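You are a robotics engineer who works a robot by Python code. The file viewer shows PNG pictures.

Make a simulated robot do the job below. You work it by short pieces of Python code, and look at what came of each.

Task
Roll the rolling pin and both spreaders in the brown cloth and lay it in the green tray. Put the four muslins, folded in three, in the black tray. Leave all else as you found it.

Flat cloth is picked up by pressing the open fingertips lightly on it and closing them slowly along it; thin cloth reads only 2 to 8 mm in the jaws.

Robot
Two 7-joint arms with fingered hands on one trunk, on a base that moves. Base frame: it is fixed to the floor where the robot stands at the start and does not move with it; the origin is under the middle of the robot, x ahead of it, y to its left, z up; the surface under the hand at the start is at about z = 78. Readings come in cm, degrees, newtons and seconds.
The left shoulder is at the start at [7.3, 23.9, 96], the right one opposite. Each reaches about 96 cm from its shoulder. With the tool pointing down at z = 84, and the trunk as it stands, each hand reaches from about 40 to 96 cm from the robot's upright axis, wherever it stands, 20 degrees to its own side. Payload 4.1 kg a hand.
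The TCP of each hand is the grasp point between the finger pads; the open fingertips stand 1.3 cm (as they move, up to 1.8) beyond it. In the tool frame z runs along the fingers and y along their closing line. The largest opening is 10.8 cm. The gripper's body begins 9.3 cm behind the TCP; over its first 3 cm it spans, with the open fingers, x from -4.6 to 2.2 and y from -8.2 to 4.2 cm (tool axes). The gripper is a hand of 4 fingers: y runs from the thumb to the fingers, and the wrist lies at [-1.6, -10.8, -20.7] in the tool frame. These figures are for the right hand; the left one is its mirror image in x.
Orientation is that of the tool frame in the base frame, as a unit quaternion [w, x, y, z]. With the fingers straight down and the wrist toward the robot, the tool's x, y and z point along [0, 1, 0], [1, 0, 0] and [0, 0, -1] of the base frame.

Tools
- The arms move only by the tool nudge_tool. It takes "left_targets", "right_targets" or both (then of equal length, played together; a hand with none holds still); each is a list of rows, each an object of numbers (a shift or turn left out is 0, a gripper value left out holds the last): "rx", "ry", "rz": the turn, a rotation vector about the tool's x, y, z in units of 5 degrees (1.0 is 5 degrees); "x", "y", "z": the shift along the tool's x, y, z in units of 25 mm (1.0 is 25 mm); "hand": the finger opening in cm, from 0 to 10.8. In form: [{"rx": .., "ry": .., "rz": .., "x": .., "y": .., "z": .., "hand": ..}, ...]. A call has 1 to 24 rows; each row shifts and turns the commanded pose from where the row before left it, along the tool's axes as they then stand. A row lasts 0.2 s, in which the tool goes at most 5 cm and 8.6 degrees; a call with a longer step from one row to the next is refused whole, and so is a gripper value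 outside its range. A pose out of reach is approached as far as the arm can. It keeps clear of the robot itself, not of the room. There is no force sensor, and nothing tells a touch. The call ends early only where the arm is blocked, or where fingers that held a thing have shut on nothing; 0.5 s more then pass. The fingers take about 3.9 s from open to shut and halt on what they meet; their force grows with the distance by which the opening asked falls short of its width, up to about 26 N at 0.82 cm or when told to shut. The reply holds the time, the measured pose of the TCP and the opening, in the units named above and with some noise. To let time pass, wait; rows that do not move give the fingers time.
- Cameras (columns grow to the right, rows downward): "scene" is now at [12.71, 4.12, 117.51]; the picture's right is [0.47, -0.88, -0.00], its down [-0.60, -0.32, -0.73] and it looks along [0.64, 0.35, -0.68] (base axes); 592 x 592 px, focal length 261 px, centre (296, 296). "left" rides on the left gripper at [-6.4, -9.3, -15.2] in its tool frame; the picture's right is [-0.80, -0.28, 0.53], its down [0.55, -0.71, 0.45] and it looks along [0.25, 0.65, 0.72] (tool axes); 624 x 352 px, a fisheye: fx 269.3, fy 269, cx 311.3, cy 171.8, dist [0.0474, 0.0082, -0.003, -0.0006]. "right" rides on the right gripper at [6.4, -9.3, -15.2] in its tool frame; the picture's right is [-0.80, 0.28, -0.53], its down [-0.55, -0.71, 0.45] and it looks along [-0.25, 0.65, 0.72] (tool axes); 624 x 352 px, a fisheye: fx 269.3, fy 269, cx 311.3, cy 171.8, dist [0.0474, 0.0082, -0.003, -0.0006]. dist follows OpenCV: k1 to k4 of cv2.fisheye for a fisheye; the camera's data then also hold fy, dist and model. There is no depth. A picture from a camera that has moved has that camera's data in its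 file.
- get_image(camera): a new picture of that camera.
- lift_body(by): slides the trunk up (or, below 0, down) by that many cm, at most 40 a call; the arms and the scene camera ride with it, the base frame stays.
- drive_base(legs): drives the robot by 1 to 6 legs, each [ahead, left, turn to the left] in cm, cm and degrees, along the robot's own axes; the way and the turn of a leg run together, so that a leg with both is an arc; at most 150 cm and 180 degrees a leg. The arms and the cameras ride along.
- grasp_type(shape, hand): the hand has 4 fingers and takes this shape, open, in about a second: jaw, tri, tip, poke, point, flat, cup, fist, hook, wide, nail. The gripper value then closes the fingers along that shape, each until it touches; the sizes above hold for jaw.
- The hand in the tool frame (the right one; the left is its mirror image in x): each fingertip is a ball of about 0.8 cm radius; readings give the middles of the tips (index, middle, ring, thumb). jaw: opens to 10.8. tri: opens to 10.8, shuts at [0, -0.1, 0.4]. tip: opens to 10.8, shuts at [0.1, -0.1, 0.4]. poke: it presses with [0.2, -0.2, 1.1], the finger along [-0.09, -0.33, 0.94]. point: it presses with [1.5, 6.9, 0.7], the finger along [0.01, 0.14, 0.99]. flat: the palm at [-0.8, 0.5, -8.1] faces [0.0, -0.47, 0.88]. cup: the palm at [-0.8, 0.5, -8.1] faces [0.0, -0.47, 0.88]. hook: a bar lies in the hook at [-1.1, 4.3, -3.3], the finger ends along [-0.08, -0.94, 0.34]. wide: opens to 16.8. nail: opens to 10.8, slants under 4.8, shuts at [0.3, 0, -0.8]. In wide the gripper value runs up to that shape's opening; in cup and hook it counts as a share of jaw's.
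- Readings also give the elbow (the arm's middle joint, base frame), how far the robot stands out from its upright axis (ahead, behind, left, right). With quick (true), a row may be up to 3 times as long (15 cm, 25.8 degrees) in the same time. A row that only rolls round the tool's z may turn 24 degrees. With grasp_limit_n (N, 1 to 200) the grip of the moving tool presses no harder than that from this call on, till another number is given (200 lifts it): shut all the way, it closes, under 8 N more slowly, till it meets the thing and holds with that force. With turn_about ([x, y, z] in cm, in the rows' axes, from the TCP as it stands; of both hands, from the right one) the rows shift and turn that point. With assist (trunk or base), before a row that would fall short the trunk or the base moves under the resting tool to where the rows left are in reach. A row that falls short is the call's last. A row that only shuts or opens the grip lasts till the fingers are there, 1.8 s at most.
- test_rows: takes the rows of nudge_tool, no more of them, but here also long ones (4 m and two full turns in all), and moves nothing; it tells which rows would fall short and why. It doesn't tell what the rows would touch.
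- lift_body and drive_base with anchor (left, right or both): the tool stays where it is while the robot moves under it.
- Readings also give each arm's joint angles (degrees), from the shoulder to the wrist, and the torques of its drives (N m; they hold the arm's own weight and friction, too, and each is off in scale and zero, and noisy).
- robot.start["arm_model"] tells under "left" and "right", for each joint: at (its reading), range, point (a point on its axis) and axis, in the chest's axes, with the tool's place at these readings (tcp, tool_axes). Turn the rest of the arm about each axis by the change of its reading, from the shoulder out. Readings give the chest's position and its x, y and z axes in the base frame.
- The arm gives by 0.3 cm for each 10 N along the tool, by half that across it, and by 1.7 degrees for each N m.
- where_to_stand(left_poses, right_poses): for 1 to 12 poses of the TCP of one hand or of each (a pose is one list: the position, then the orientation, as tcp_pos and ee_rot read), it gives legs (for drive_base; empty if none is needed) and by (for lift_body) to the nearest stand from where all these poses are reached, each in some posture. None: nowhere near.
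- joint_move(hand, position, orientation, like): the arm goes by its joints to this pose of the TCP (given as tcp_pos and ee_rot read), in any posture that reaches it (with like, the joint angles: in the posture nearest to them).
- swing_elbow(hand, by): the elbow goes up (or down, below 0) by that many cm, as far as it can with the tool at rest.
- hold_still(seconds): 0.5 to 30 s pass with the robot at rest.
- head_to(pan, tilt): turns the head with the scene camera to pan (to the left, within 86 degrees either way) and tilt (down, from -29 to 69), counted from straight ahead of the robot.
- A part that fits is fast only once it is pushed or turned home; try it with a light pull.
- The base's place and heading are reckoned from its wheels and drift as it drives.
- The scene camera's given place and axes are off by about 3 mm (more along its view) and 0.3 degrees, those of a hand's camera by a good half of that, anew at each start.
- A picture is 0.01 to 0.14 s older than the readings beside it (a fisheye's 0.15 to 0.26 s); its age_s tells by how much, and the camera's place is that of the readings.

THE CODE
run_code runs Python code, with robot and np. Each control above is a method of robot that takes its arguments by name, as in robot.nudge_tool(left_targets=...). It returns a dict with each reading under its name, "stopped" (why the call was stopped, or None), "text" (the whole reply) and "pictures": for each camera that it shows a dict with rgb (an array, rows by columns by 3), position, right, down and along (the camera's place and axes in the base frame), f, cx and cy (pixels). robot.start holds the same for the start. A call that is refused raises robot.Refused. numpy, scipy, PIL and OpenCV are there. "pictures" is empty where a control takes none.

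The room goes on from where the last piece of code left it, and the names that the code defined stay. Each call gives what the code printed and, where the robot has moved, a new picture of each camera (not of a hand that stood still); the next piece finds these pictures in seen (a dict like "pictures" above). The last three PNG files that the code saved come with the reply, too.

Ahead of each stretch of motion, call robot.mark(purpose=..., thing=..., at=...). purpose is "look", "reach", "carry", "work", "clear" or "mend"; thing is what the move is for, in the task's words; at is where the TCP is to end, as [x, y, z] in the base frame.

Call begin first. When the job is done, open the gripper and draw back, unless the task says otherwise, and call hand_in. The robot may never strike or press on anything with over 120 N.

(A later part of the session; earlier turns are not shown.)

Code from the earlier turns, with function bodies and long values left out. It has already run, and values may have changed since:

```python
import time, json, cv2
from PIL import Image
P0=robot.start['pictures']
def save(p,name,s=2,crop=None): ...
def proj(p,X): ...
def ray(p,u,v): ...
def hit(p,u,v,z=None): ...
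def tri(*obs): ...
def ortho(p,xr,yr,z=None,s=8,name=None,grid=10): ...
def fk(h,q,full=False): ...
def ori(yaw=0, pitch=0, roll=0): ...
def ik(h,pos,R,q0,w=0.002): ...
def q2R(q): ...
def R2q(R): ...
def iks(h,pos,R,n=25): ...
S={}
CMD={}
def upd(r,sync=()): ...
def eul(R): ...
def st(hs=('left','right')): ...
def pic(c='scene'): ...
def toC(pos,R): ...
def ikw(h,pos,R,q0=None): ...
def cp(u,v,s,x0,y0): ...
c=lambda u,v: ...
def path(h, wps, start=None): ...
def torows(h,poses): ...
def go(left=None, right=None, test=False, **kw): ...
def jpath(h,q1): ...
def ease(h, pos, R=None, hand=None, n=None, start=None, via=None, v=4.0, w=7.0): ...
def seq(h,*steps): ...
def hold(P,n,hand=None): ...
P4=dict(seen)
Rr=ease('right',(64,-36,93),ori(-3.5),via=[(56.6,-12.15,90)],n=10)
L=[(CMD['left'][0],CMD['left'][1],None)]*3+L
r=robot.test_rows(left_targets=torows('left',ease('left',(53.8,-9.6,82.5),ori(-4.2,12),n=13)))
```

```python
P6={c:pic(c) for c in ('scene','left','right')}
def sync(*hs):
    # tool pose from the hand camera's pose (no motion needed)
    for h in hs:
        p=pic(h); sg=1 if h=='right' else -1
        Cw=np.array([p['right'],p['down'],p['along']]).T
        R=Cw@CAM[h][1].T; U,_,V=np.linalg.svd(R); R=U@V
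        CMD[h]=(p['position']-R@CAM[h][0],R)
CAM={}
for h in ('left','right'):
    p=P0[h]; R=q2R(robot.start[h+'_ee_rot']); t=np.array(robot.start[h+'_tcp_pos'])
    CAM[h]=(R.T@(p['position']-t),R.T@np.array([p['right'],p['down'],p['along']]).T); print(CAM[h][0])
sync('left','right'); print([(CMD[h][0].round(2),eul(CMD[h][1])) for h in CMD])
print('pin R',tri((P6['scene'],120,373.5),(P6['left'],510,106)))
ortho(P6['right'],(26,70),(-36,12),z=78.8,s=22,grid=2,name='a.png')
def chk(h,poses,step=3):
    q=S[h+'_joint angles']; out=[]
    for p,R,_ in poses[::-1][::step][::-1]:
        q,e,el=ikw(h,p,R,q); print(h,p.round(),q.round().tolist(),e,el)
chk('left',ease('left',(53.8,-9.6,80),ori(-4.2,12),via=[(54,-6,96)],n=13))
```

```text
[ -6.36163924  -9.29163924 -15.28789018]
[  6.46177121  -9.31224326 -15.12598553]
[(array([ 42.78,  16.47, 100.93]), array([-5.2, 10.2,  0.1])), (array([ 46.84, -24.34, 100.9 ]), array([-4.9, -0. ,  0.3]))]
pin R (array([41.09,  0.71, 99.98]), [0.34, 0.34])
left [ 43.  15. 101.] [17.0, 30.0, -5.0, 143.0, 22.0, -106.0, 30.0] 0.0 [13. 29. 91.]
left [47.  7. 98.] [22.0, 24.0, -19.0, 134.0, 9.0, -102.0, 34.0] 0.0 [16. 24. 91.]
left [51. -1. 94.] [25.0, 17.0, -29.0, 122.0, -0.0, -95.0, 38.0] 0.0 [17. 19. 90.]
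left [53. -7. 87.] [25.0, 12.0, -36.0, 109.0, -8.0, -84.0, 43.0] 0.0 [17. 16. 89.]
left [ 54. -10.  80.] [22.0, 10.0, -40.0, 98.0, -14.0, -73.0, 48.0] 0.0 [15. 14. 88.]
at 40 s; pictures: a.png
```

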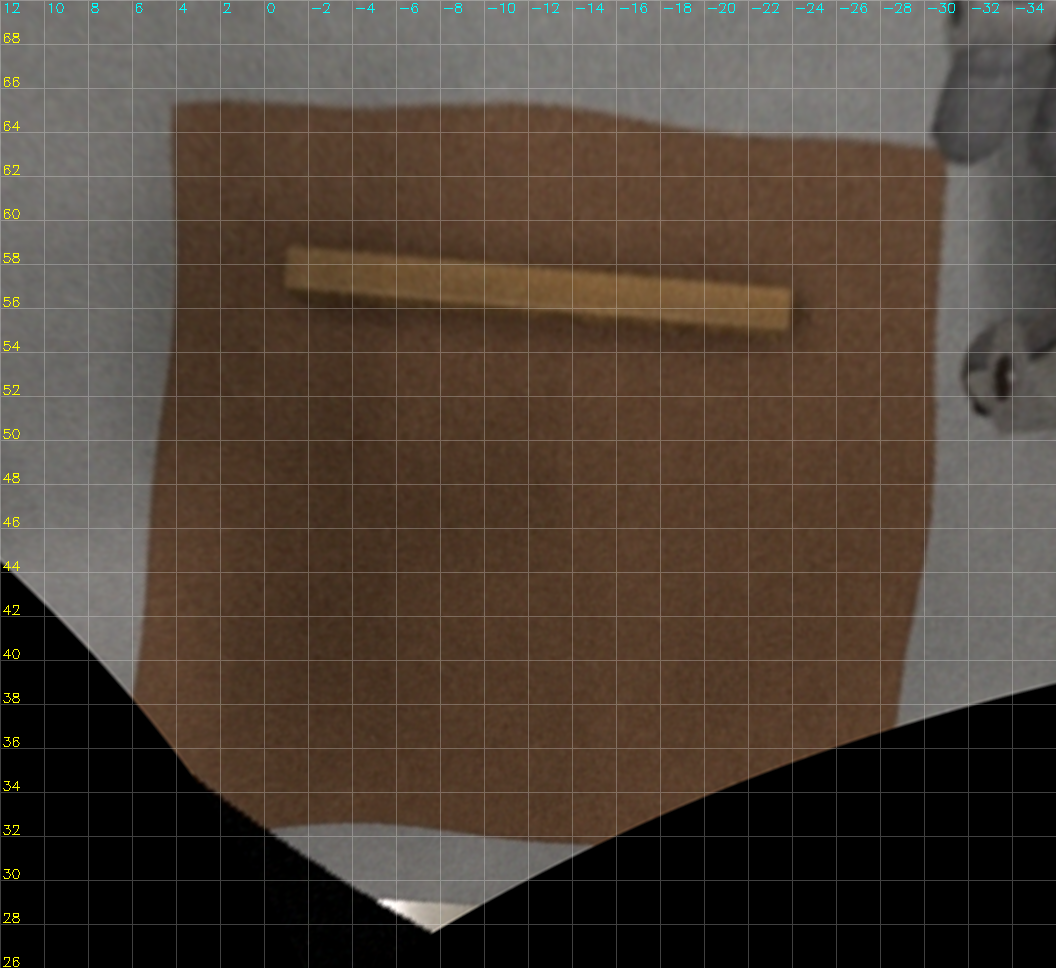

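```python
robot.mark(purpose='carry',thing='rolling pin',at=[54.1,-9.4,80])
L=ease('left',(54.1,-9.4,81.2),ori(-4.6,12,-2.5),via=[(54,-7,96)],n=12)
L+=ease('left',(54.1,-9.4,80.05),start=L[-1][:2],n=2)
Rr=ease('right',(63,-29,88),ori(5),4.5,n=12)
go(left=L,right=Rr); st()
robot.mark(purpose='look',thing='brown cloth',at=[54.1,-9.4,80])
upd(robot.head_to(pan=0,tilt=50))
```

```text
t 43.6 base [-11.3, -11.86, -3.1] chest [-10.66, -11.93, 121.92]
left [54.04, -9.46, 80.26] [-4.2 12.3 -2.3] open 2.49 err [-0.06 -0.06  0.21] q [23.0, 13.0, -41.0, 99.0, -11.0, -72.0, 52.0] elb [15.3, 15.9, 88.1]
right [62.92, -29.09, 88.1] [4.9 0.2 0.2] open 4.58 err [-0.08 -0.09  0.1 ] q [62.0, 43.0, -72.0, 93.0, 39.0, -61.0, 66.0] elb [27.5, -55.5, 111.7]
at 45 s; pictures: scene, right, left
```

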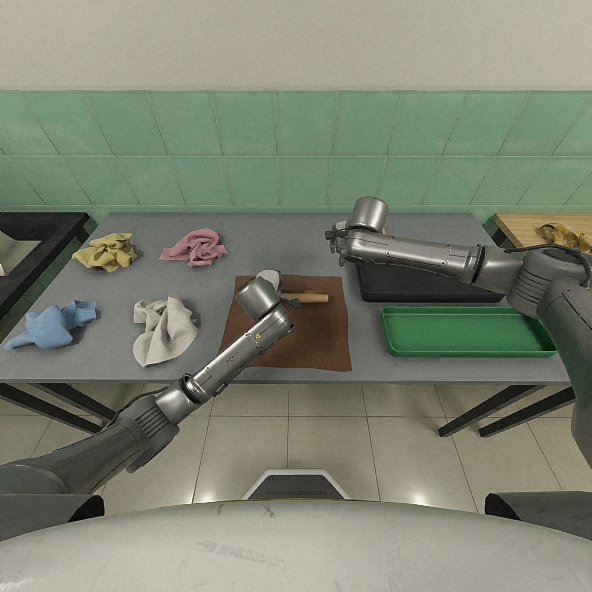

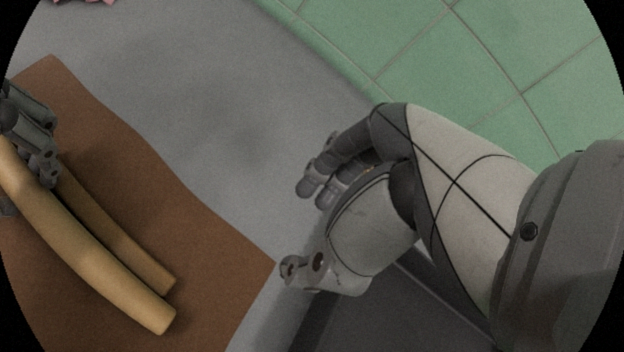

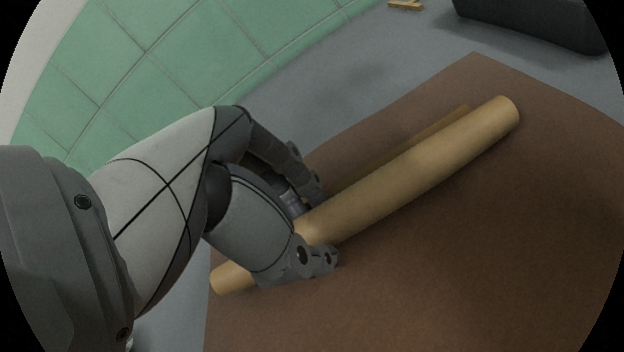

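```python
robot.mark(purpose='clear',thing='rolling pin',at=[54,-9.4,85])
go(left=hold(ease('left',(54.1,-9.4,79.85),n=1),1,3.9))
robot.mark(purpose='reach',thing='far edge of the brown cloth',at=[63.2,-1.8,79.2])
L=ease('left',(63.0,-1.8,82),ori(-4),3.2,via=[(54.5,-9.4,88),(62,-2,87)],n=9)
L=[(p,R,None if i<3 else hd) for i,(p,R,hd) in enumerate(L)]
Rr=ease('right',(61.4,-24.3,82),ori(-4),3.2,n=9)
go(left=L,right=Rr); st()
pl,pr=pic('left'),pic('right')
a=ortho(pl,(46,72),(-36,10),z=78.1,s=22,grid=2); b=ortho(pr,(46,72),(-36,10),z=78.1,s=22,grid=2)
Image.fromarray(np.vstack([a,b])).save('a.png')
```

```text
t 48.7 base [-11.29, -11.86, -3.1] chest [-10.54, -11.87, 121.95]
left [62.95, -1.8, 82.04] [-3.9 -0.   0.2] open 3.42 err [-0.05  0.    0.04] q [36.0, 17.0, -32.0, 86.0, 11.0, -77.0, 40.0] elb [23.7, 17.3, 94.0]
right [61.41, -24.32, 82.03] [-3.7 -0.   0.2] open 3.12 err [ 0.01 -0.02  0.03] q [58.0, 34.0, -74.0, 89.0, 29.0, -67.0, 78.0] elb [28.0, -51.0, 107.0]
at 49 s; pictures: scene, right, left, a.png
```

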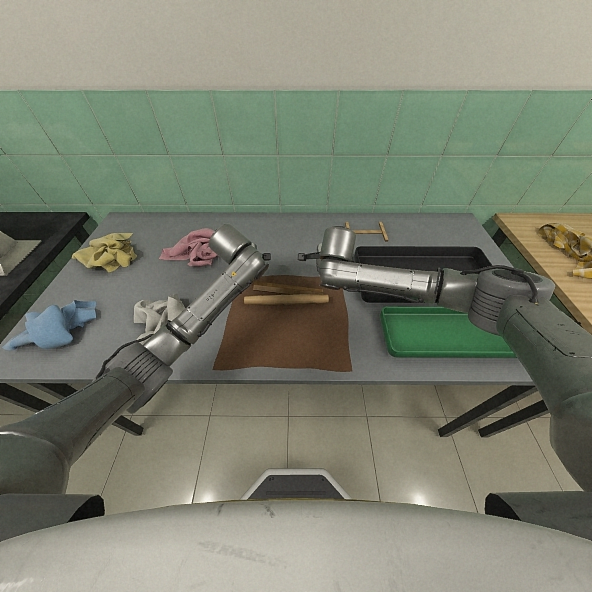

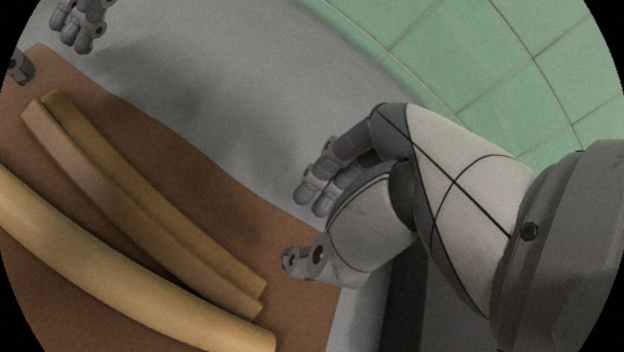

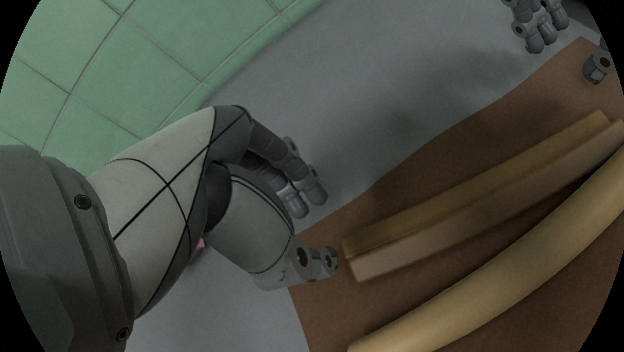

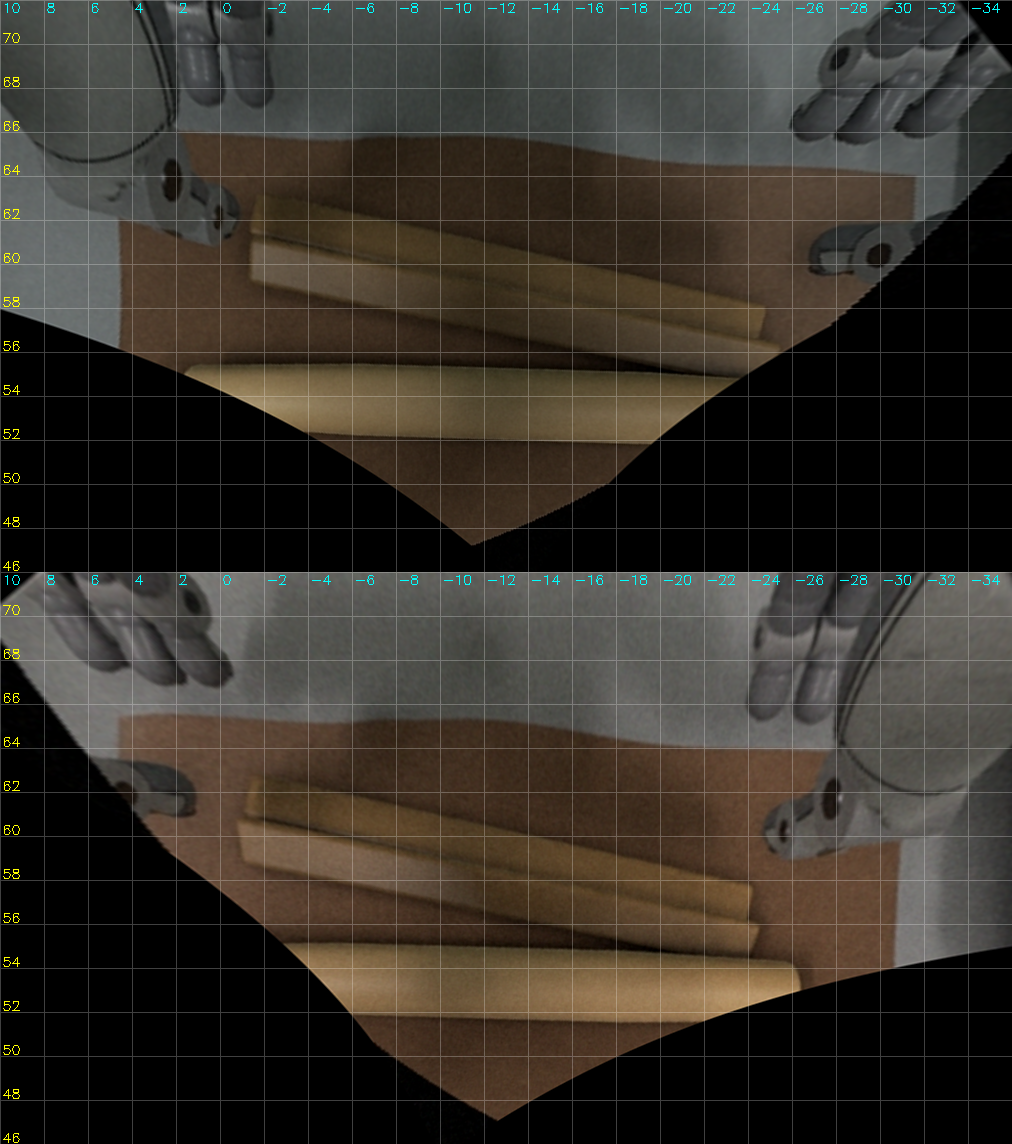

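```python
robot.mark(purpose='reach',thing='far edge of the brown cloth',at=[63.0,1.3,79.1])
L=ease('left',(63.0,1.3,79.12),ori(-3,1.5),via=[(63,1.3,81.5)],n=4); Rr=ease('right',(61.4,-27.3,79.12),ori(-3,1.5),via=[(61.4,-27.3,81.5)],n=4)
go(left=L,right=Rr,grasp_limit_n=200); st()
print(S['left_fingertips'],S['right_fingertips'])
```

```text
t 49.9 base [-11.3, -11.86, -3.1] chest [-10.72, -11.87, 121.98]
left [62.91, 1.25, 79.38] [-3.1  1.5  0.1] open 3.48 err [-0.09 -0.05  0.26] q [33.0, 19.0, -31.0, 85.0, 10.0, -72.0, 39.0] elb [22.0, 18.9, 93.0]
right [61.33, -27.31, 79.45] [-2.9  1.8  0.2] open 3.14 err [-0.07 -0.01  0.33] q [54.0, 36.0, -74.0, 88.0, 25.0, -62.0, 78.0] elb [26.3, -52.7, 105.5]
[[-0.9, 2.42, 0.42], [0.96, 2.29, 0.45], [2.72, 2.24, 0.03], [0.15, -2.52, 0.37]] [[0.89, 2.45, 0.42], [-1.02, 2.38, 0.49], [-2.82, 2.44, 0.12], [-0.26, -2.42, 0.34]]
at 50 s; pictures: scene, right, left
```

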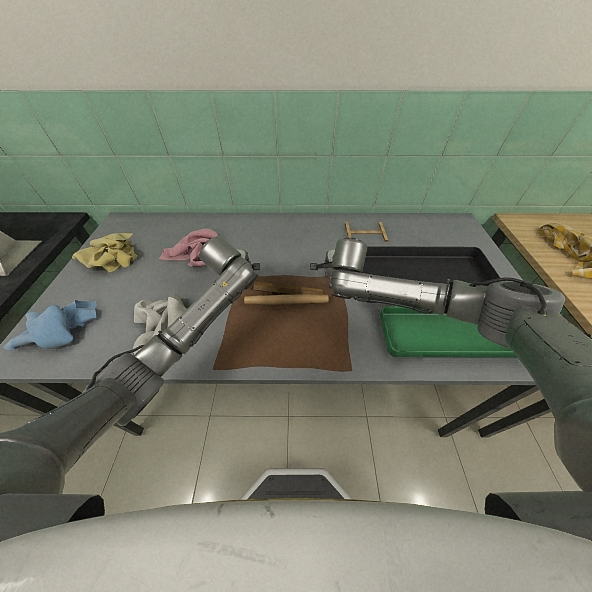

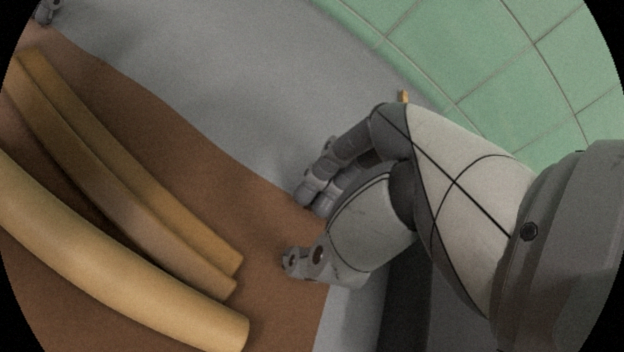

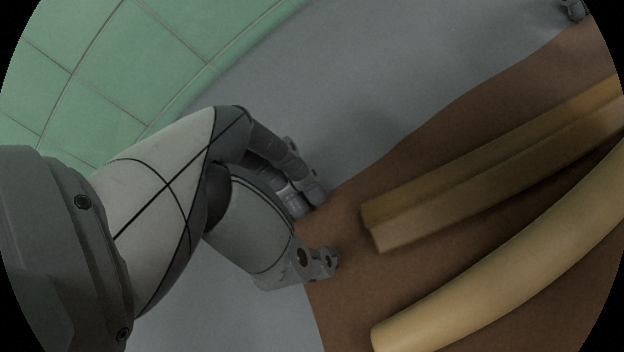

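```python
def pinch(h,o0,shift=0.45,dz=0.0,start=None):
    # close from o0; the TCP drifts toward the thumb by shift*o0 (0.5: thumb stays, -0.5: fingers stay)
    p,R=start or CMD[h]; y=R[:,1].copy(); y[2]=0; y/=np.linalg.norm(y); out=[]
    n=int(np.ceil(o0/0.5))
    for i in range(1,n+1):
        o=o0*(1-i/n)
        out.append((p-y*shift*(o0-o)+[0,0,dz*min(1,i/2)],R,o if o>1.3 else 0))
    return hold(out,2)
robot.mark(purpose='work',thing='pinch the brown cloth',at=[61.5,1.3,79.2])
go(left=pinch('left',3.3,.4,.08),right=pinch('right',3.1,.4,.1)); st()
P7={c:pic(c) for c in ('left','right')}
go(left=ease('left',CMD['left'][0]+[-.3,0,2],n=3),right=ease('right',CMD['right'][0]+[-.3,0,2],n=3)); st()
Image.fromarray(np.vstack([P7['right']['rgb'],P7['left']['rgb']])).save('a.png')
```

```text
t 52.2 base [-11.3, -11.86, -3.1] chest [-10.7, -11.87, 121.95]
left [61.66, 1.33, 79.4] [-3.2  1.7  0.1] open 0.0 err [-0.02 -0.04  0.2 ] q [32.0, 19.0, -31.0, 88.0, 9.0, -73.0, 40.0] elb [21.0, 19.4, 92.3]
right [60.11, -27.31, 79.38] [-3.   1.7  0.1] open 0.0 err [-0.05 -0.07  0.16] q [53.0, 37.0, -74.0, 90.0, 24.0, -63.0, 79.0] elb [25.7, -53.3, 105.2]
t 53.6 base [-11.29, -11.86, -3.1] chest [-10.57, -11.88, 121.96]
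left [61.3, 1.36, 81.21] [-3.1  1.6  0.2] open 0.0 err [-0.08 -0.01  0.01] q [32.0, 20.0, -31.0, 91.0, 10.0, -76.0, 40.0] elb [21.2, 19.7, 92.6]
right [59.85, -27.33, 81.2] [-3.   1.7  0.1] open 0.0 err [-0.01 -0.09 -0.02] q [55.0, 38.0, -74.0, 93.0, 25.0, -65.0, 79.0] elb [26.0, -54.1, 106.4]
at 54 s; pictures: scene, right, left, a.png
```

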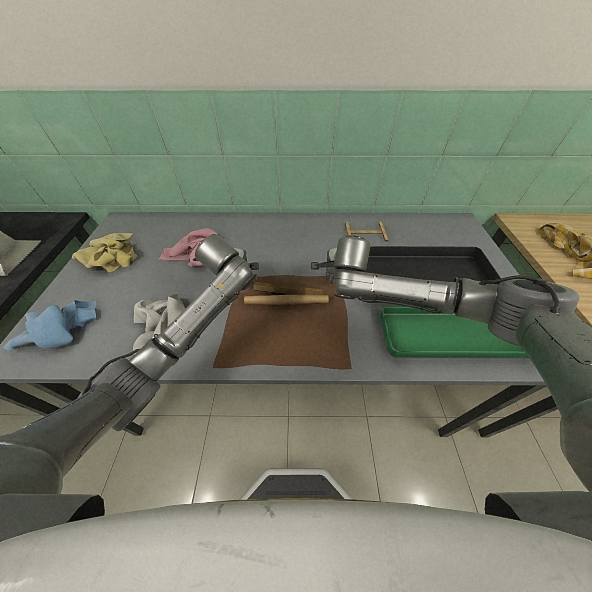

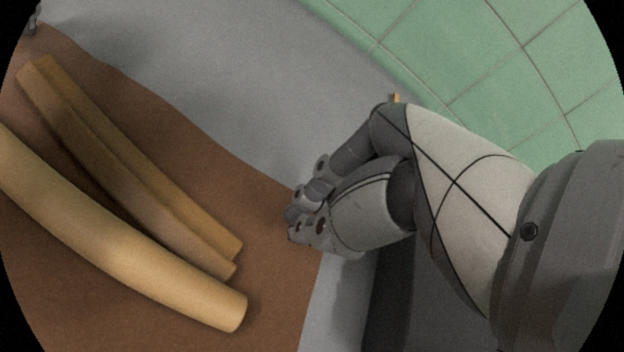

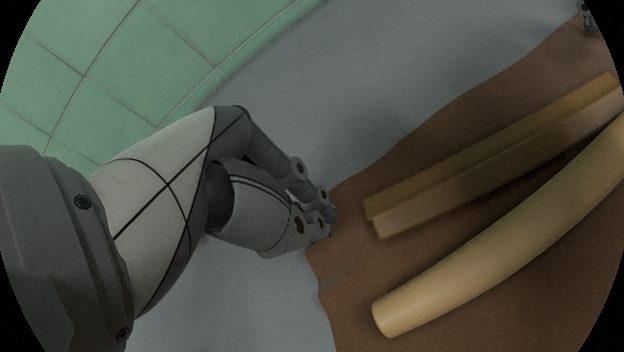

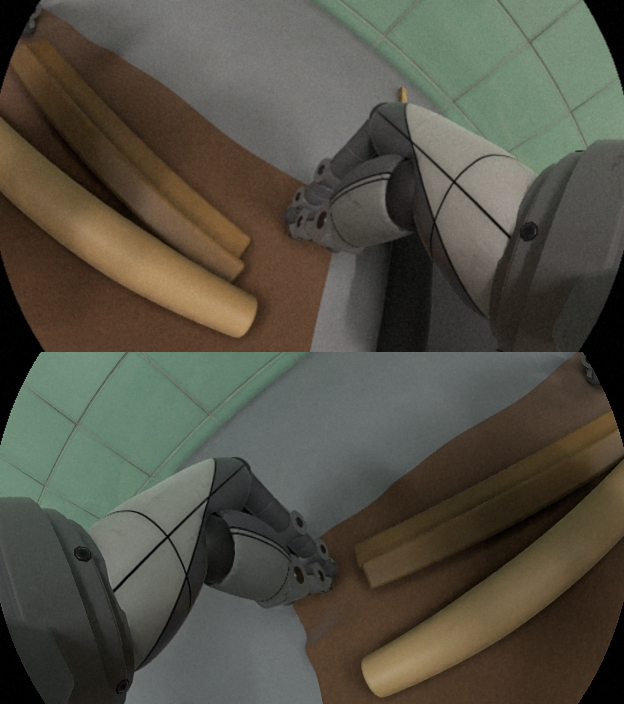

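```python
P8=dict(seen)
a=ortho(P8['left'],(48,70),(-36,10),z=78.1,s=24,grid=2); b=ortho(P8['right'],(48,70),(-36,10),z=78.1,s=24,grid=2)
Image.fromarray(np.vstack([a,b])).save('a.png')
def gam(im,g=.6): return (255*(np.asarray(im)/255.)**g).astype(np.uint8)
save(gam(P7['left']['rgb']),'b.png',6,(250,130,440,340))
ortho(P8['scene'],(26,70),(-36,12),z=78.1,s=22,grid=2,name='c.png')
print(S['left_fingertips'],S['right_fingertips'])
```

```text
[[-1.0, 0.75, 0.48], [1.03, -0.11, 0.13], [2.72, 0.3, -0.06], [-0.17, -0.37, 0.16]] [[0.91, 0.5, 0.56], [-0.98, 0.21, 0.45], [-2.78, 0.37, 0.01], [0.31, -0.53, 0.34]]
at 54 s; pictures: a.png, b.png, c.png
```

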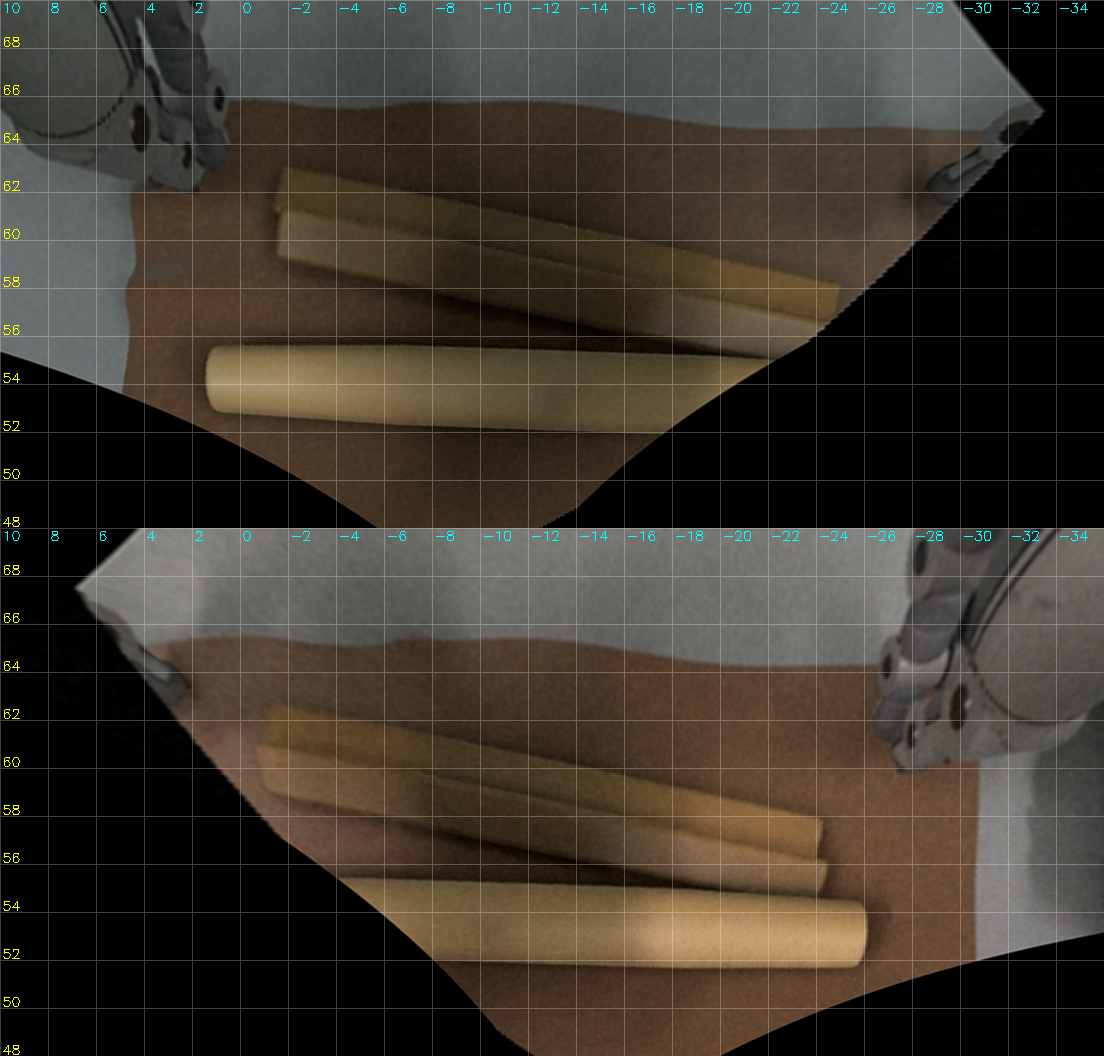

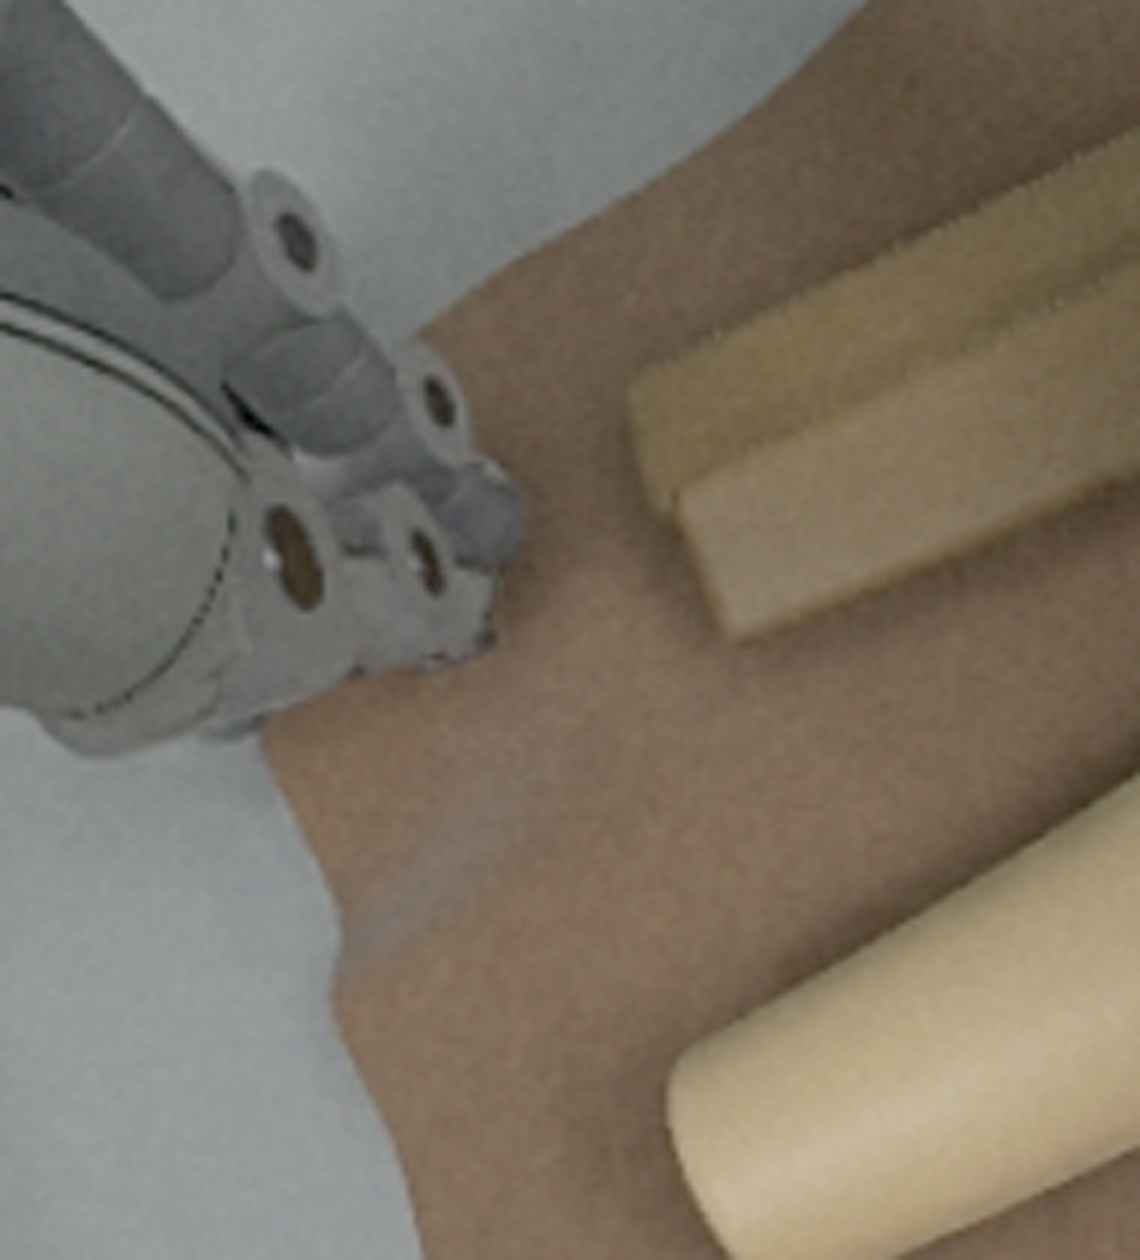

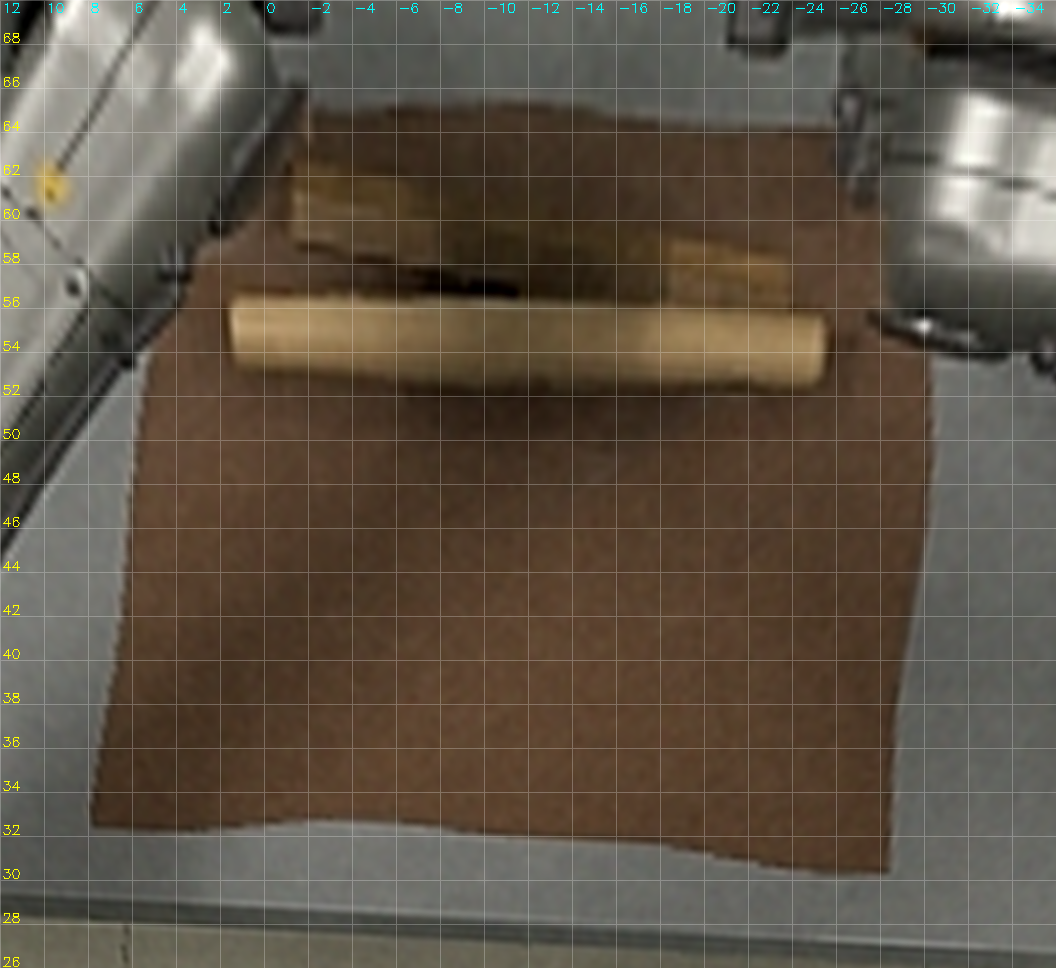

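```python
robot.mark(purpose='mend',thing='pinch the far edge of the brown cloth',at=[62.0,1.3,79.3])
L=ease('left',(62.0,1.0,79.35),ori(-3,-3),4.0,via=[(62,1.0,81.5)],n=7); Rr=ease('right',(60.6,-27.3,79.35),ori(-3,-3),4.0,via=[(60.6,-27.3,81.5)],n=7)
L=[(L[0][0],L[0][1],4.0)]*2+L; Rr=[(Rr[0][0],Rr[0][1],4.0)]*2+Rr
go(left=L,right=Rr); st(); print(S['left_fingertips'],S['right_fingertips'])
Pa={c:pic(c) for c in ('left','right')}
L=pinch('left',4.0,.4)[:4]; Rr=pinch('right',4.0,.4)[:4]
go(left=L,right=Rr); st(); print(S['left_fingertips'],S['right_fingertips'])
Pb={c:pic(c) for c in ('left','right')}
def hands(*Ps,name='a.png',s=3):
    rows=[np.hstack([gam(P['left']['rgb'][110:330,220:440],.7),gam(P['right']['rgb'][110:330,184:404],.7)]) for P in Ps]
    save(np.vstack(rows),name,s)
hands(Pa,Pb)
```

```text
t 56.1 base [-11.29, -11.86, -3.1] chest [-10.63, -11.88, 121.98]
left [61.96, 0.96, 79.53] [-3.1 -2.6  0.1] open 3.86 err [-0.04 -0.04  0.18] q [34.0, 18.0, -31.0, 85.0, 13.0, -76.0, 38.0] elb [22.5, 18.5, 93.4]
right [60.61, -27.38, 79.52] [-2.9 -2.6  0.3] open 3.93 err [ 0.01 -0.08  0.17] q [56.0, 36.0, -74.0, 88.0, 31.0, -63.0, 75.0] elb [26.81, -52.7, 106.4]
[[-0.78, 2.75, 0.56], [1.05, 2.81, 0.34], [2.68, 2.78, 0.04], [0.22, -2.9, 0.26]] [[0.88, 2.68, 0.34], [-0.87, 2.77, 0.42], [-2.79, 2.75, -0.02], [-0.26, -2.84, 0.26]]
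t 57.6 base [-11.29, -11.86, -3.1] chest [-10.6, -11.88, 121.97]
left [61.13, 0.98, 79.4] [-3.2 -2.8  0.1] open 2.24 err [-0.07 -0.06  0.05] q [33.0, 19.0, -31.0, 87.0, 12.0, -77.0, 39.0] elb [21.9, 18.7, 92.9]
right [59.78, -27.28, 79.42] [-2.9 -2.7  0.3] open 2.34 err [-0.02 -0.02  0.07] q [55.0, 37.0, -74.0, 90.0, 30.0, -64.0, 76.0] elb [26.5, -53.1, 106.2]
[[-0.8, 1.63, 0.45], [1.01, 1.77, 0.39], [2.78, 1.65, 0.06], [-0.04, -1.44, 0.22]] [[0.8, 1.74, 0.3], [-0.99, 1.73, 0.39], [-2.76, 1.7, -0.06], [0.01, -1.82, 0.19]]
at 58 s; pictures: scene, right, left, a.png
```

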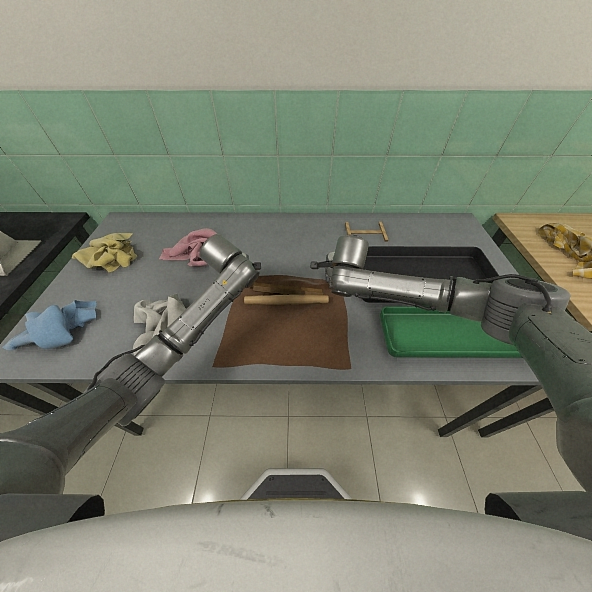

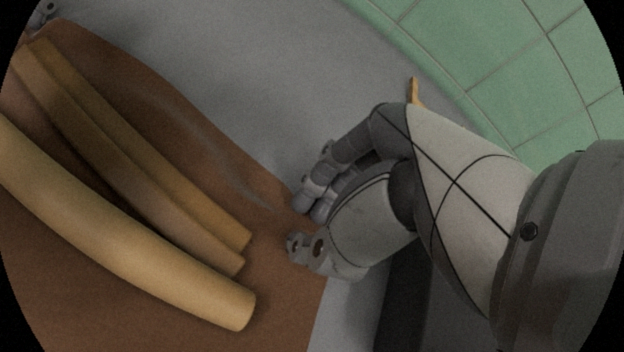

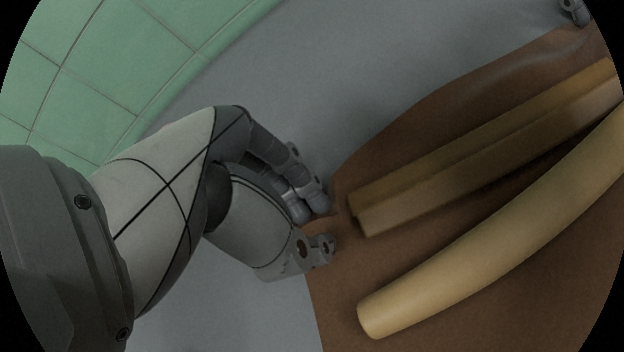

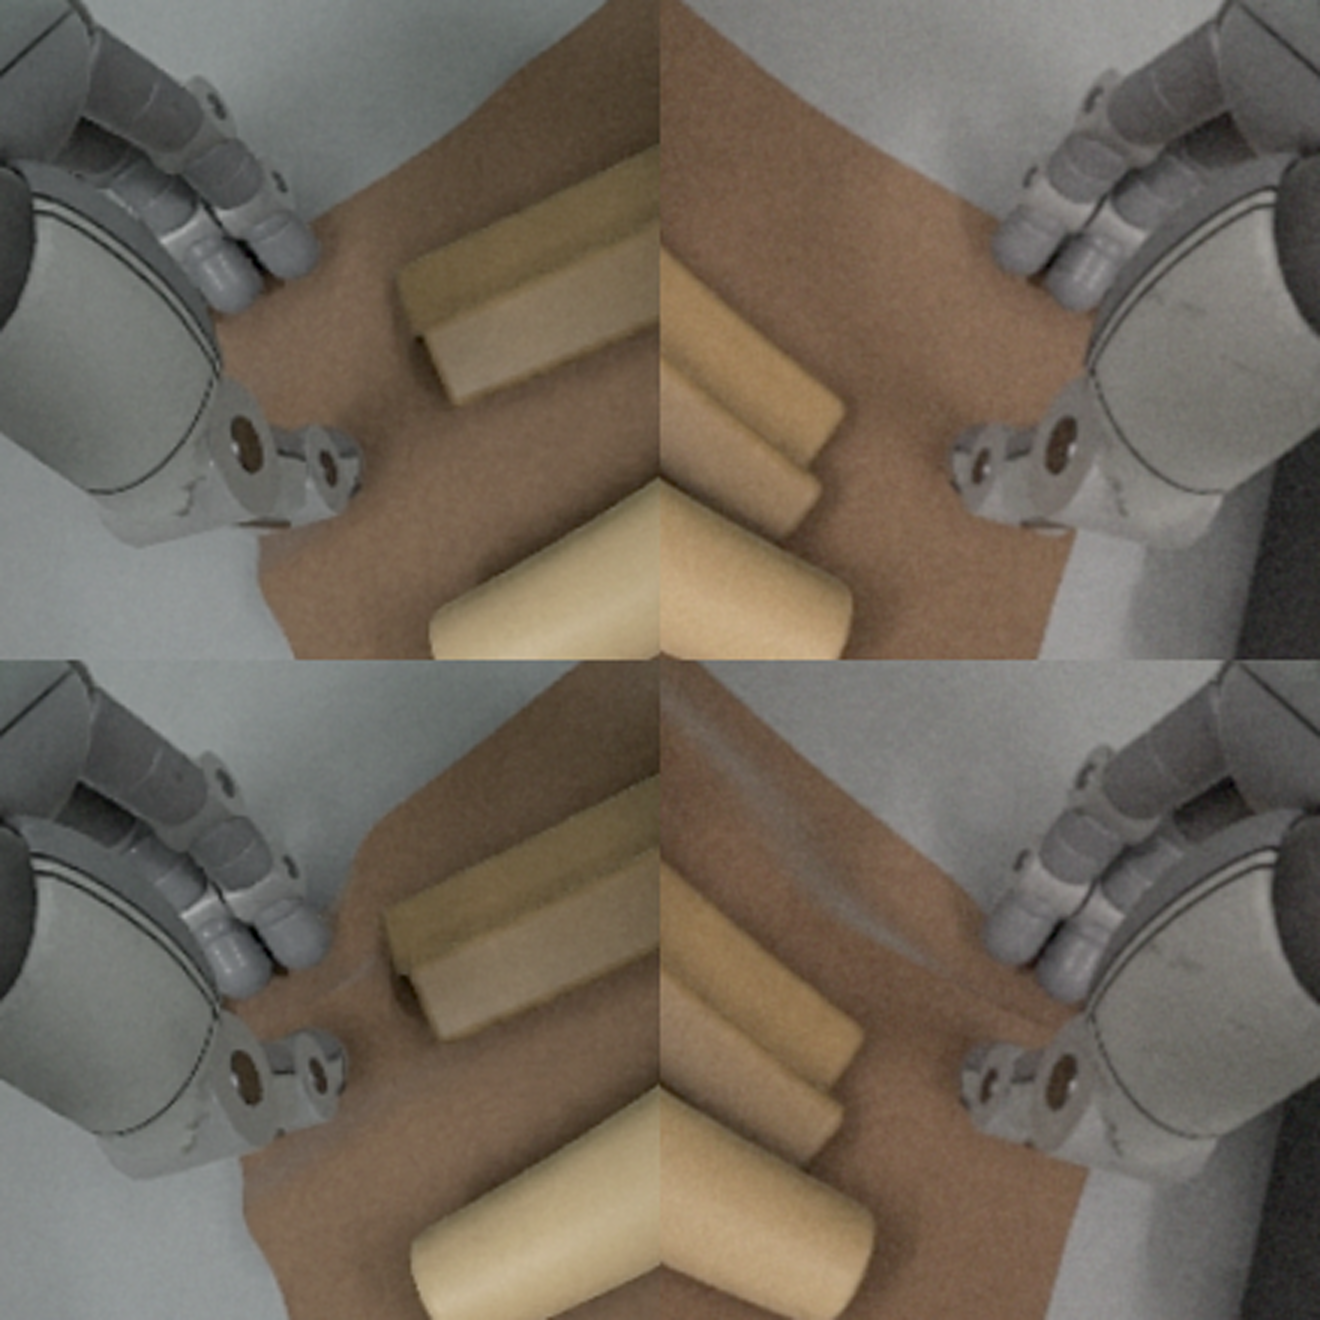

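```python
go(left=pinch('left',2.0,.3,-.15),right=pinch('right',2.0,.3,-.15)); st(); print(S['left_fingertips'],S['right_fingertips'])
Pa={c:pic(c) for c in ('left','right')}
hands(Pa)
```

```text
t 60.4 base [-11.3, -11.86, -3.1] chest [-10.7, -11.86, 121.97]
left [60.56, 1.01, 79.46] [-3.1 -2.8  0.1] open 0.0 err [-0.04 -0.06  0.26] q [32.0, 19.0, -31.0, 88.0, 12.0, -78.0, 39.0] elb [21.6, 18.9, 92.7]
right [59.16, -27.21, 79.39] [-2.9 -2.7  0.2] open 0.0 err [-0.04  0.02  0.19] q [55.0, 37.0, -74.0, 91.0, 30.0, -65.0, 76.0] elb [26.2, -53.3, 106.0]
[[-1.01, 0.38, 0.49], [0.92, 0.3, 0.54], [2.71, 0.1, -0.08], [-0.13, -0.77, 0.44]] [[0.93, 0.34, 0.44], [-0.99, 0.26, 0.38], [-2.77, 0.08, -0.06], [0.11, -0.98, 0.41]]
at 61 s; pictures: scene, right, left, a.png
```

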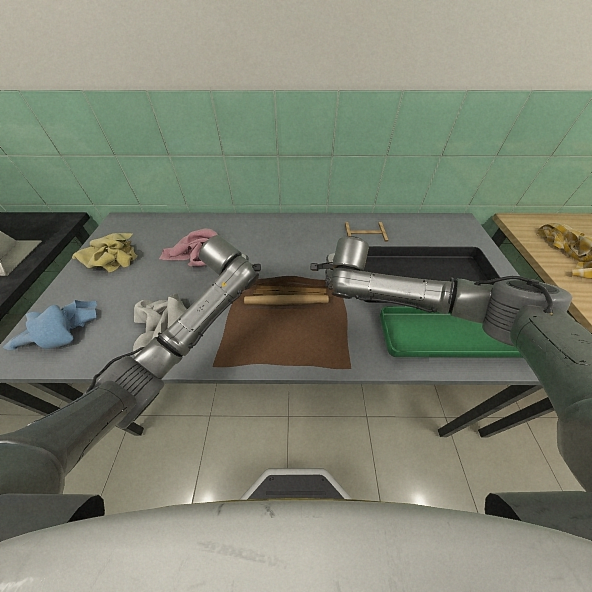

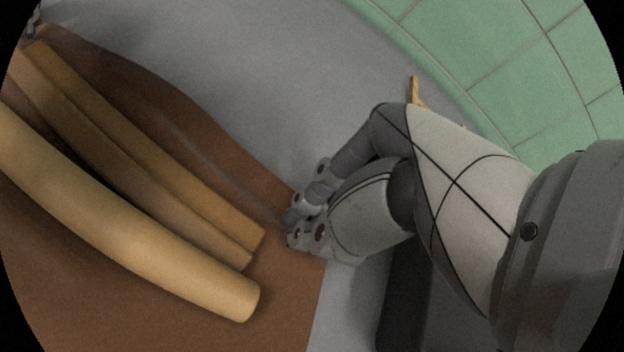

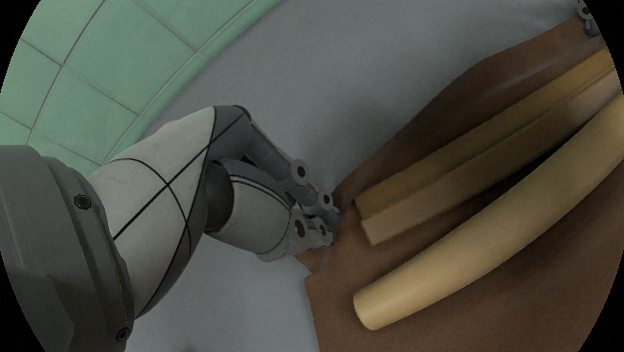

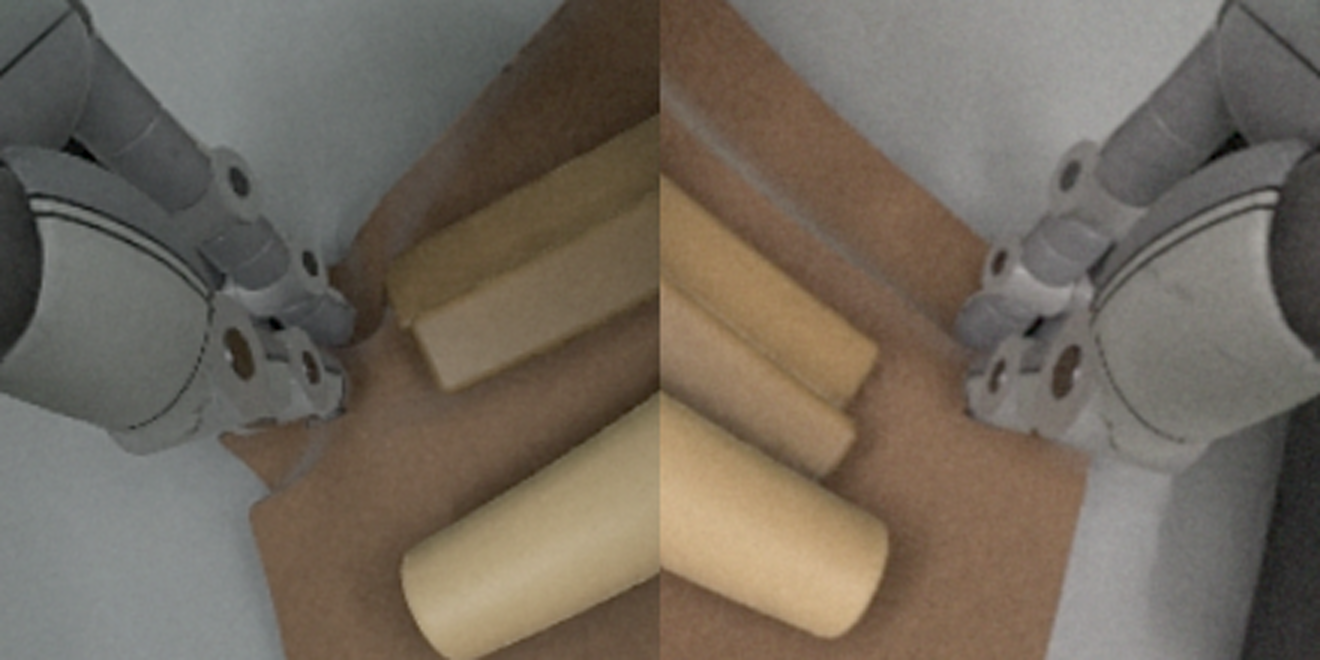

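```python
robot.mark(purpose='work',thing='lift the flap of the brown cloth',at=[60,1.2,82.3])
go(left=ease('left',CMD['left'][0]+[-.5,.2,3],n=4),right=ease('right',CMD['right'][0]+[-.5,-.2,3],n=4)); st(); print(S['left_fingertips'],S['right_fingertips'])
Pa={c:pic(c) for c in ('left','right')}
hands(Pa)
```

```text
t 62.3 base [-11.29, -11.86, -3.1] chest [-10.56, -11.88, 121.9]
left [60.06, 1.23, 82.16] [-3.2 -2.8  0.1] open 0.0 err [-0.04 -0.04 -0.04] q [33.0, 20.0, -30.0, 93.0, 13.0, -82.0, 38.0] elb [21.9, 19.4, 93.0]
right [58.62, -27.46, 82.19] [-2.9 -2.8  0.3] open 0.0 err [-0.08 -0.03 -0.01] q [56.0, 40.0, -74.0, 96.0, 32.0, -68.0, 77.0] elb [26.4, -54.5, 107.7]
[[-1.01, 0.36, 0.54], [0.98, 0.33, 0.49], [2.66, 0.03, 0.02], [-0.13, -0.56, 0.4]] [[0.98, 0.26, 0.48], [-1.18, 0.1, 0.39], [-2.76, 0.0, 0.01], [0.17, -0.5, 0.3]]
at 62 s; pictures: scene, right, left, a.png
```

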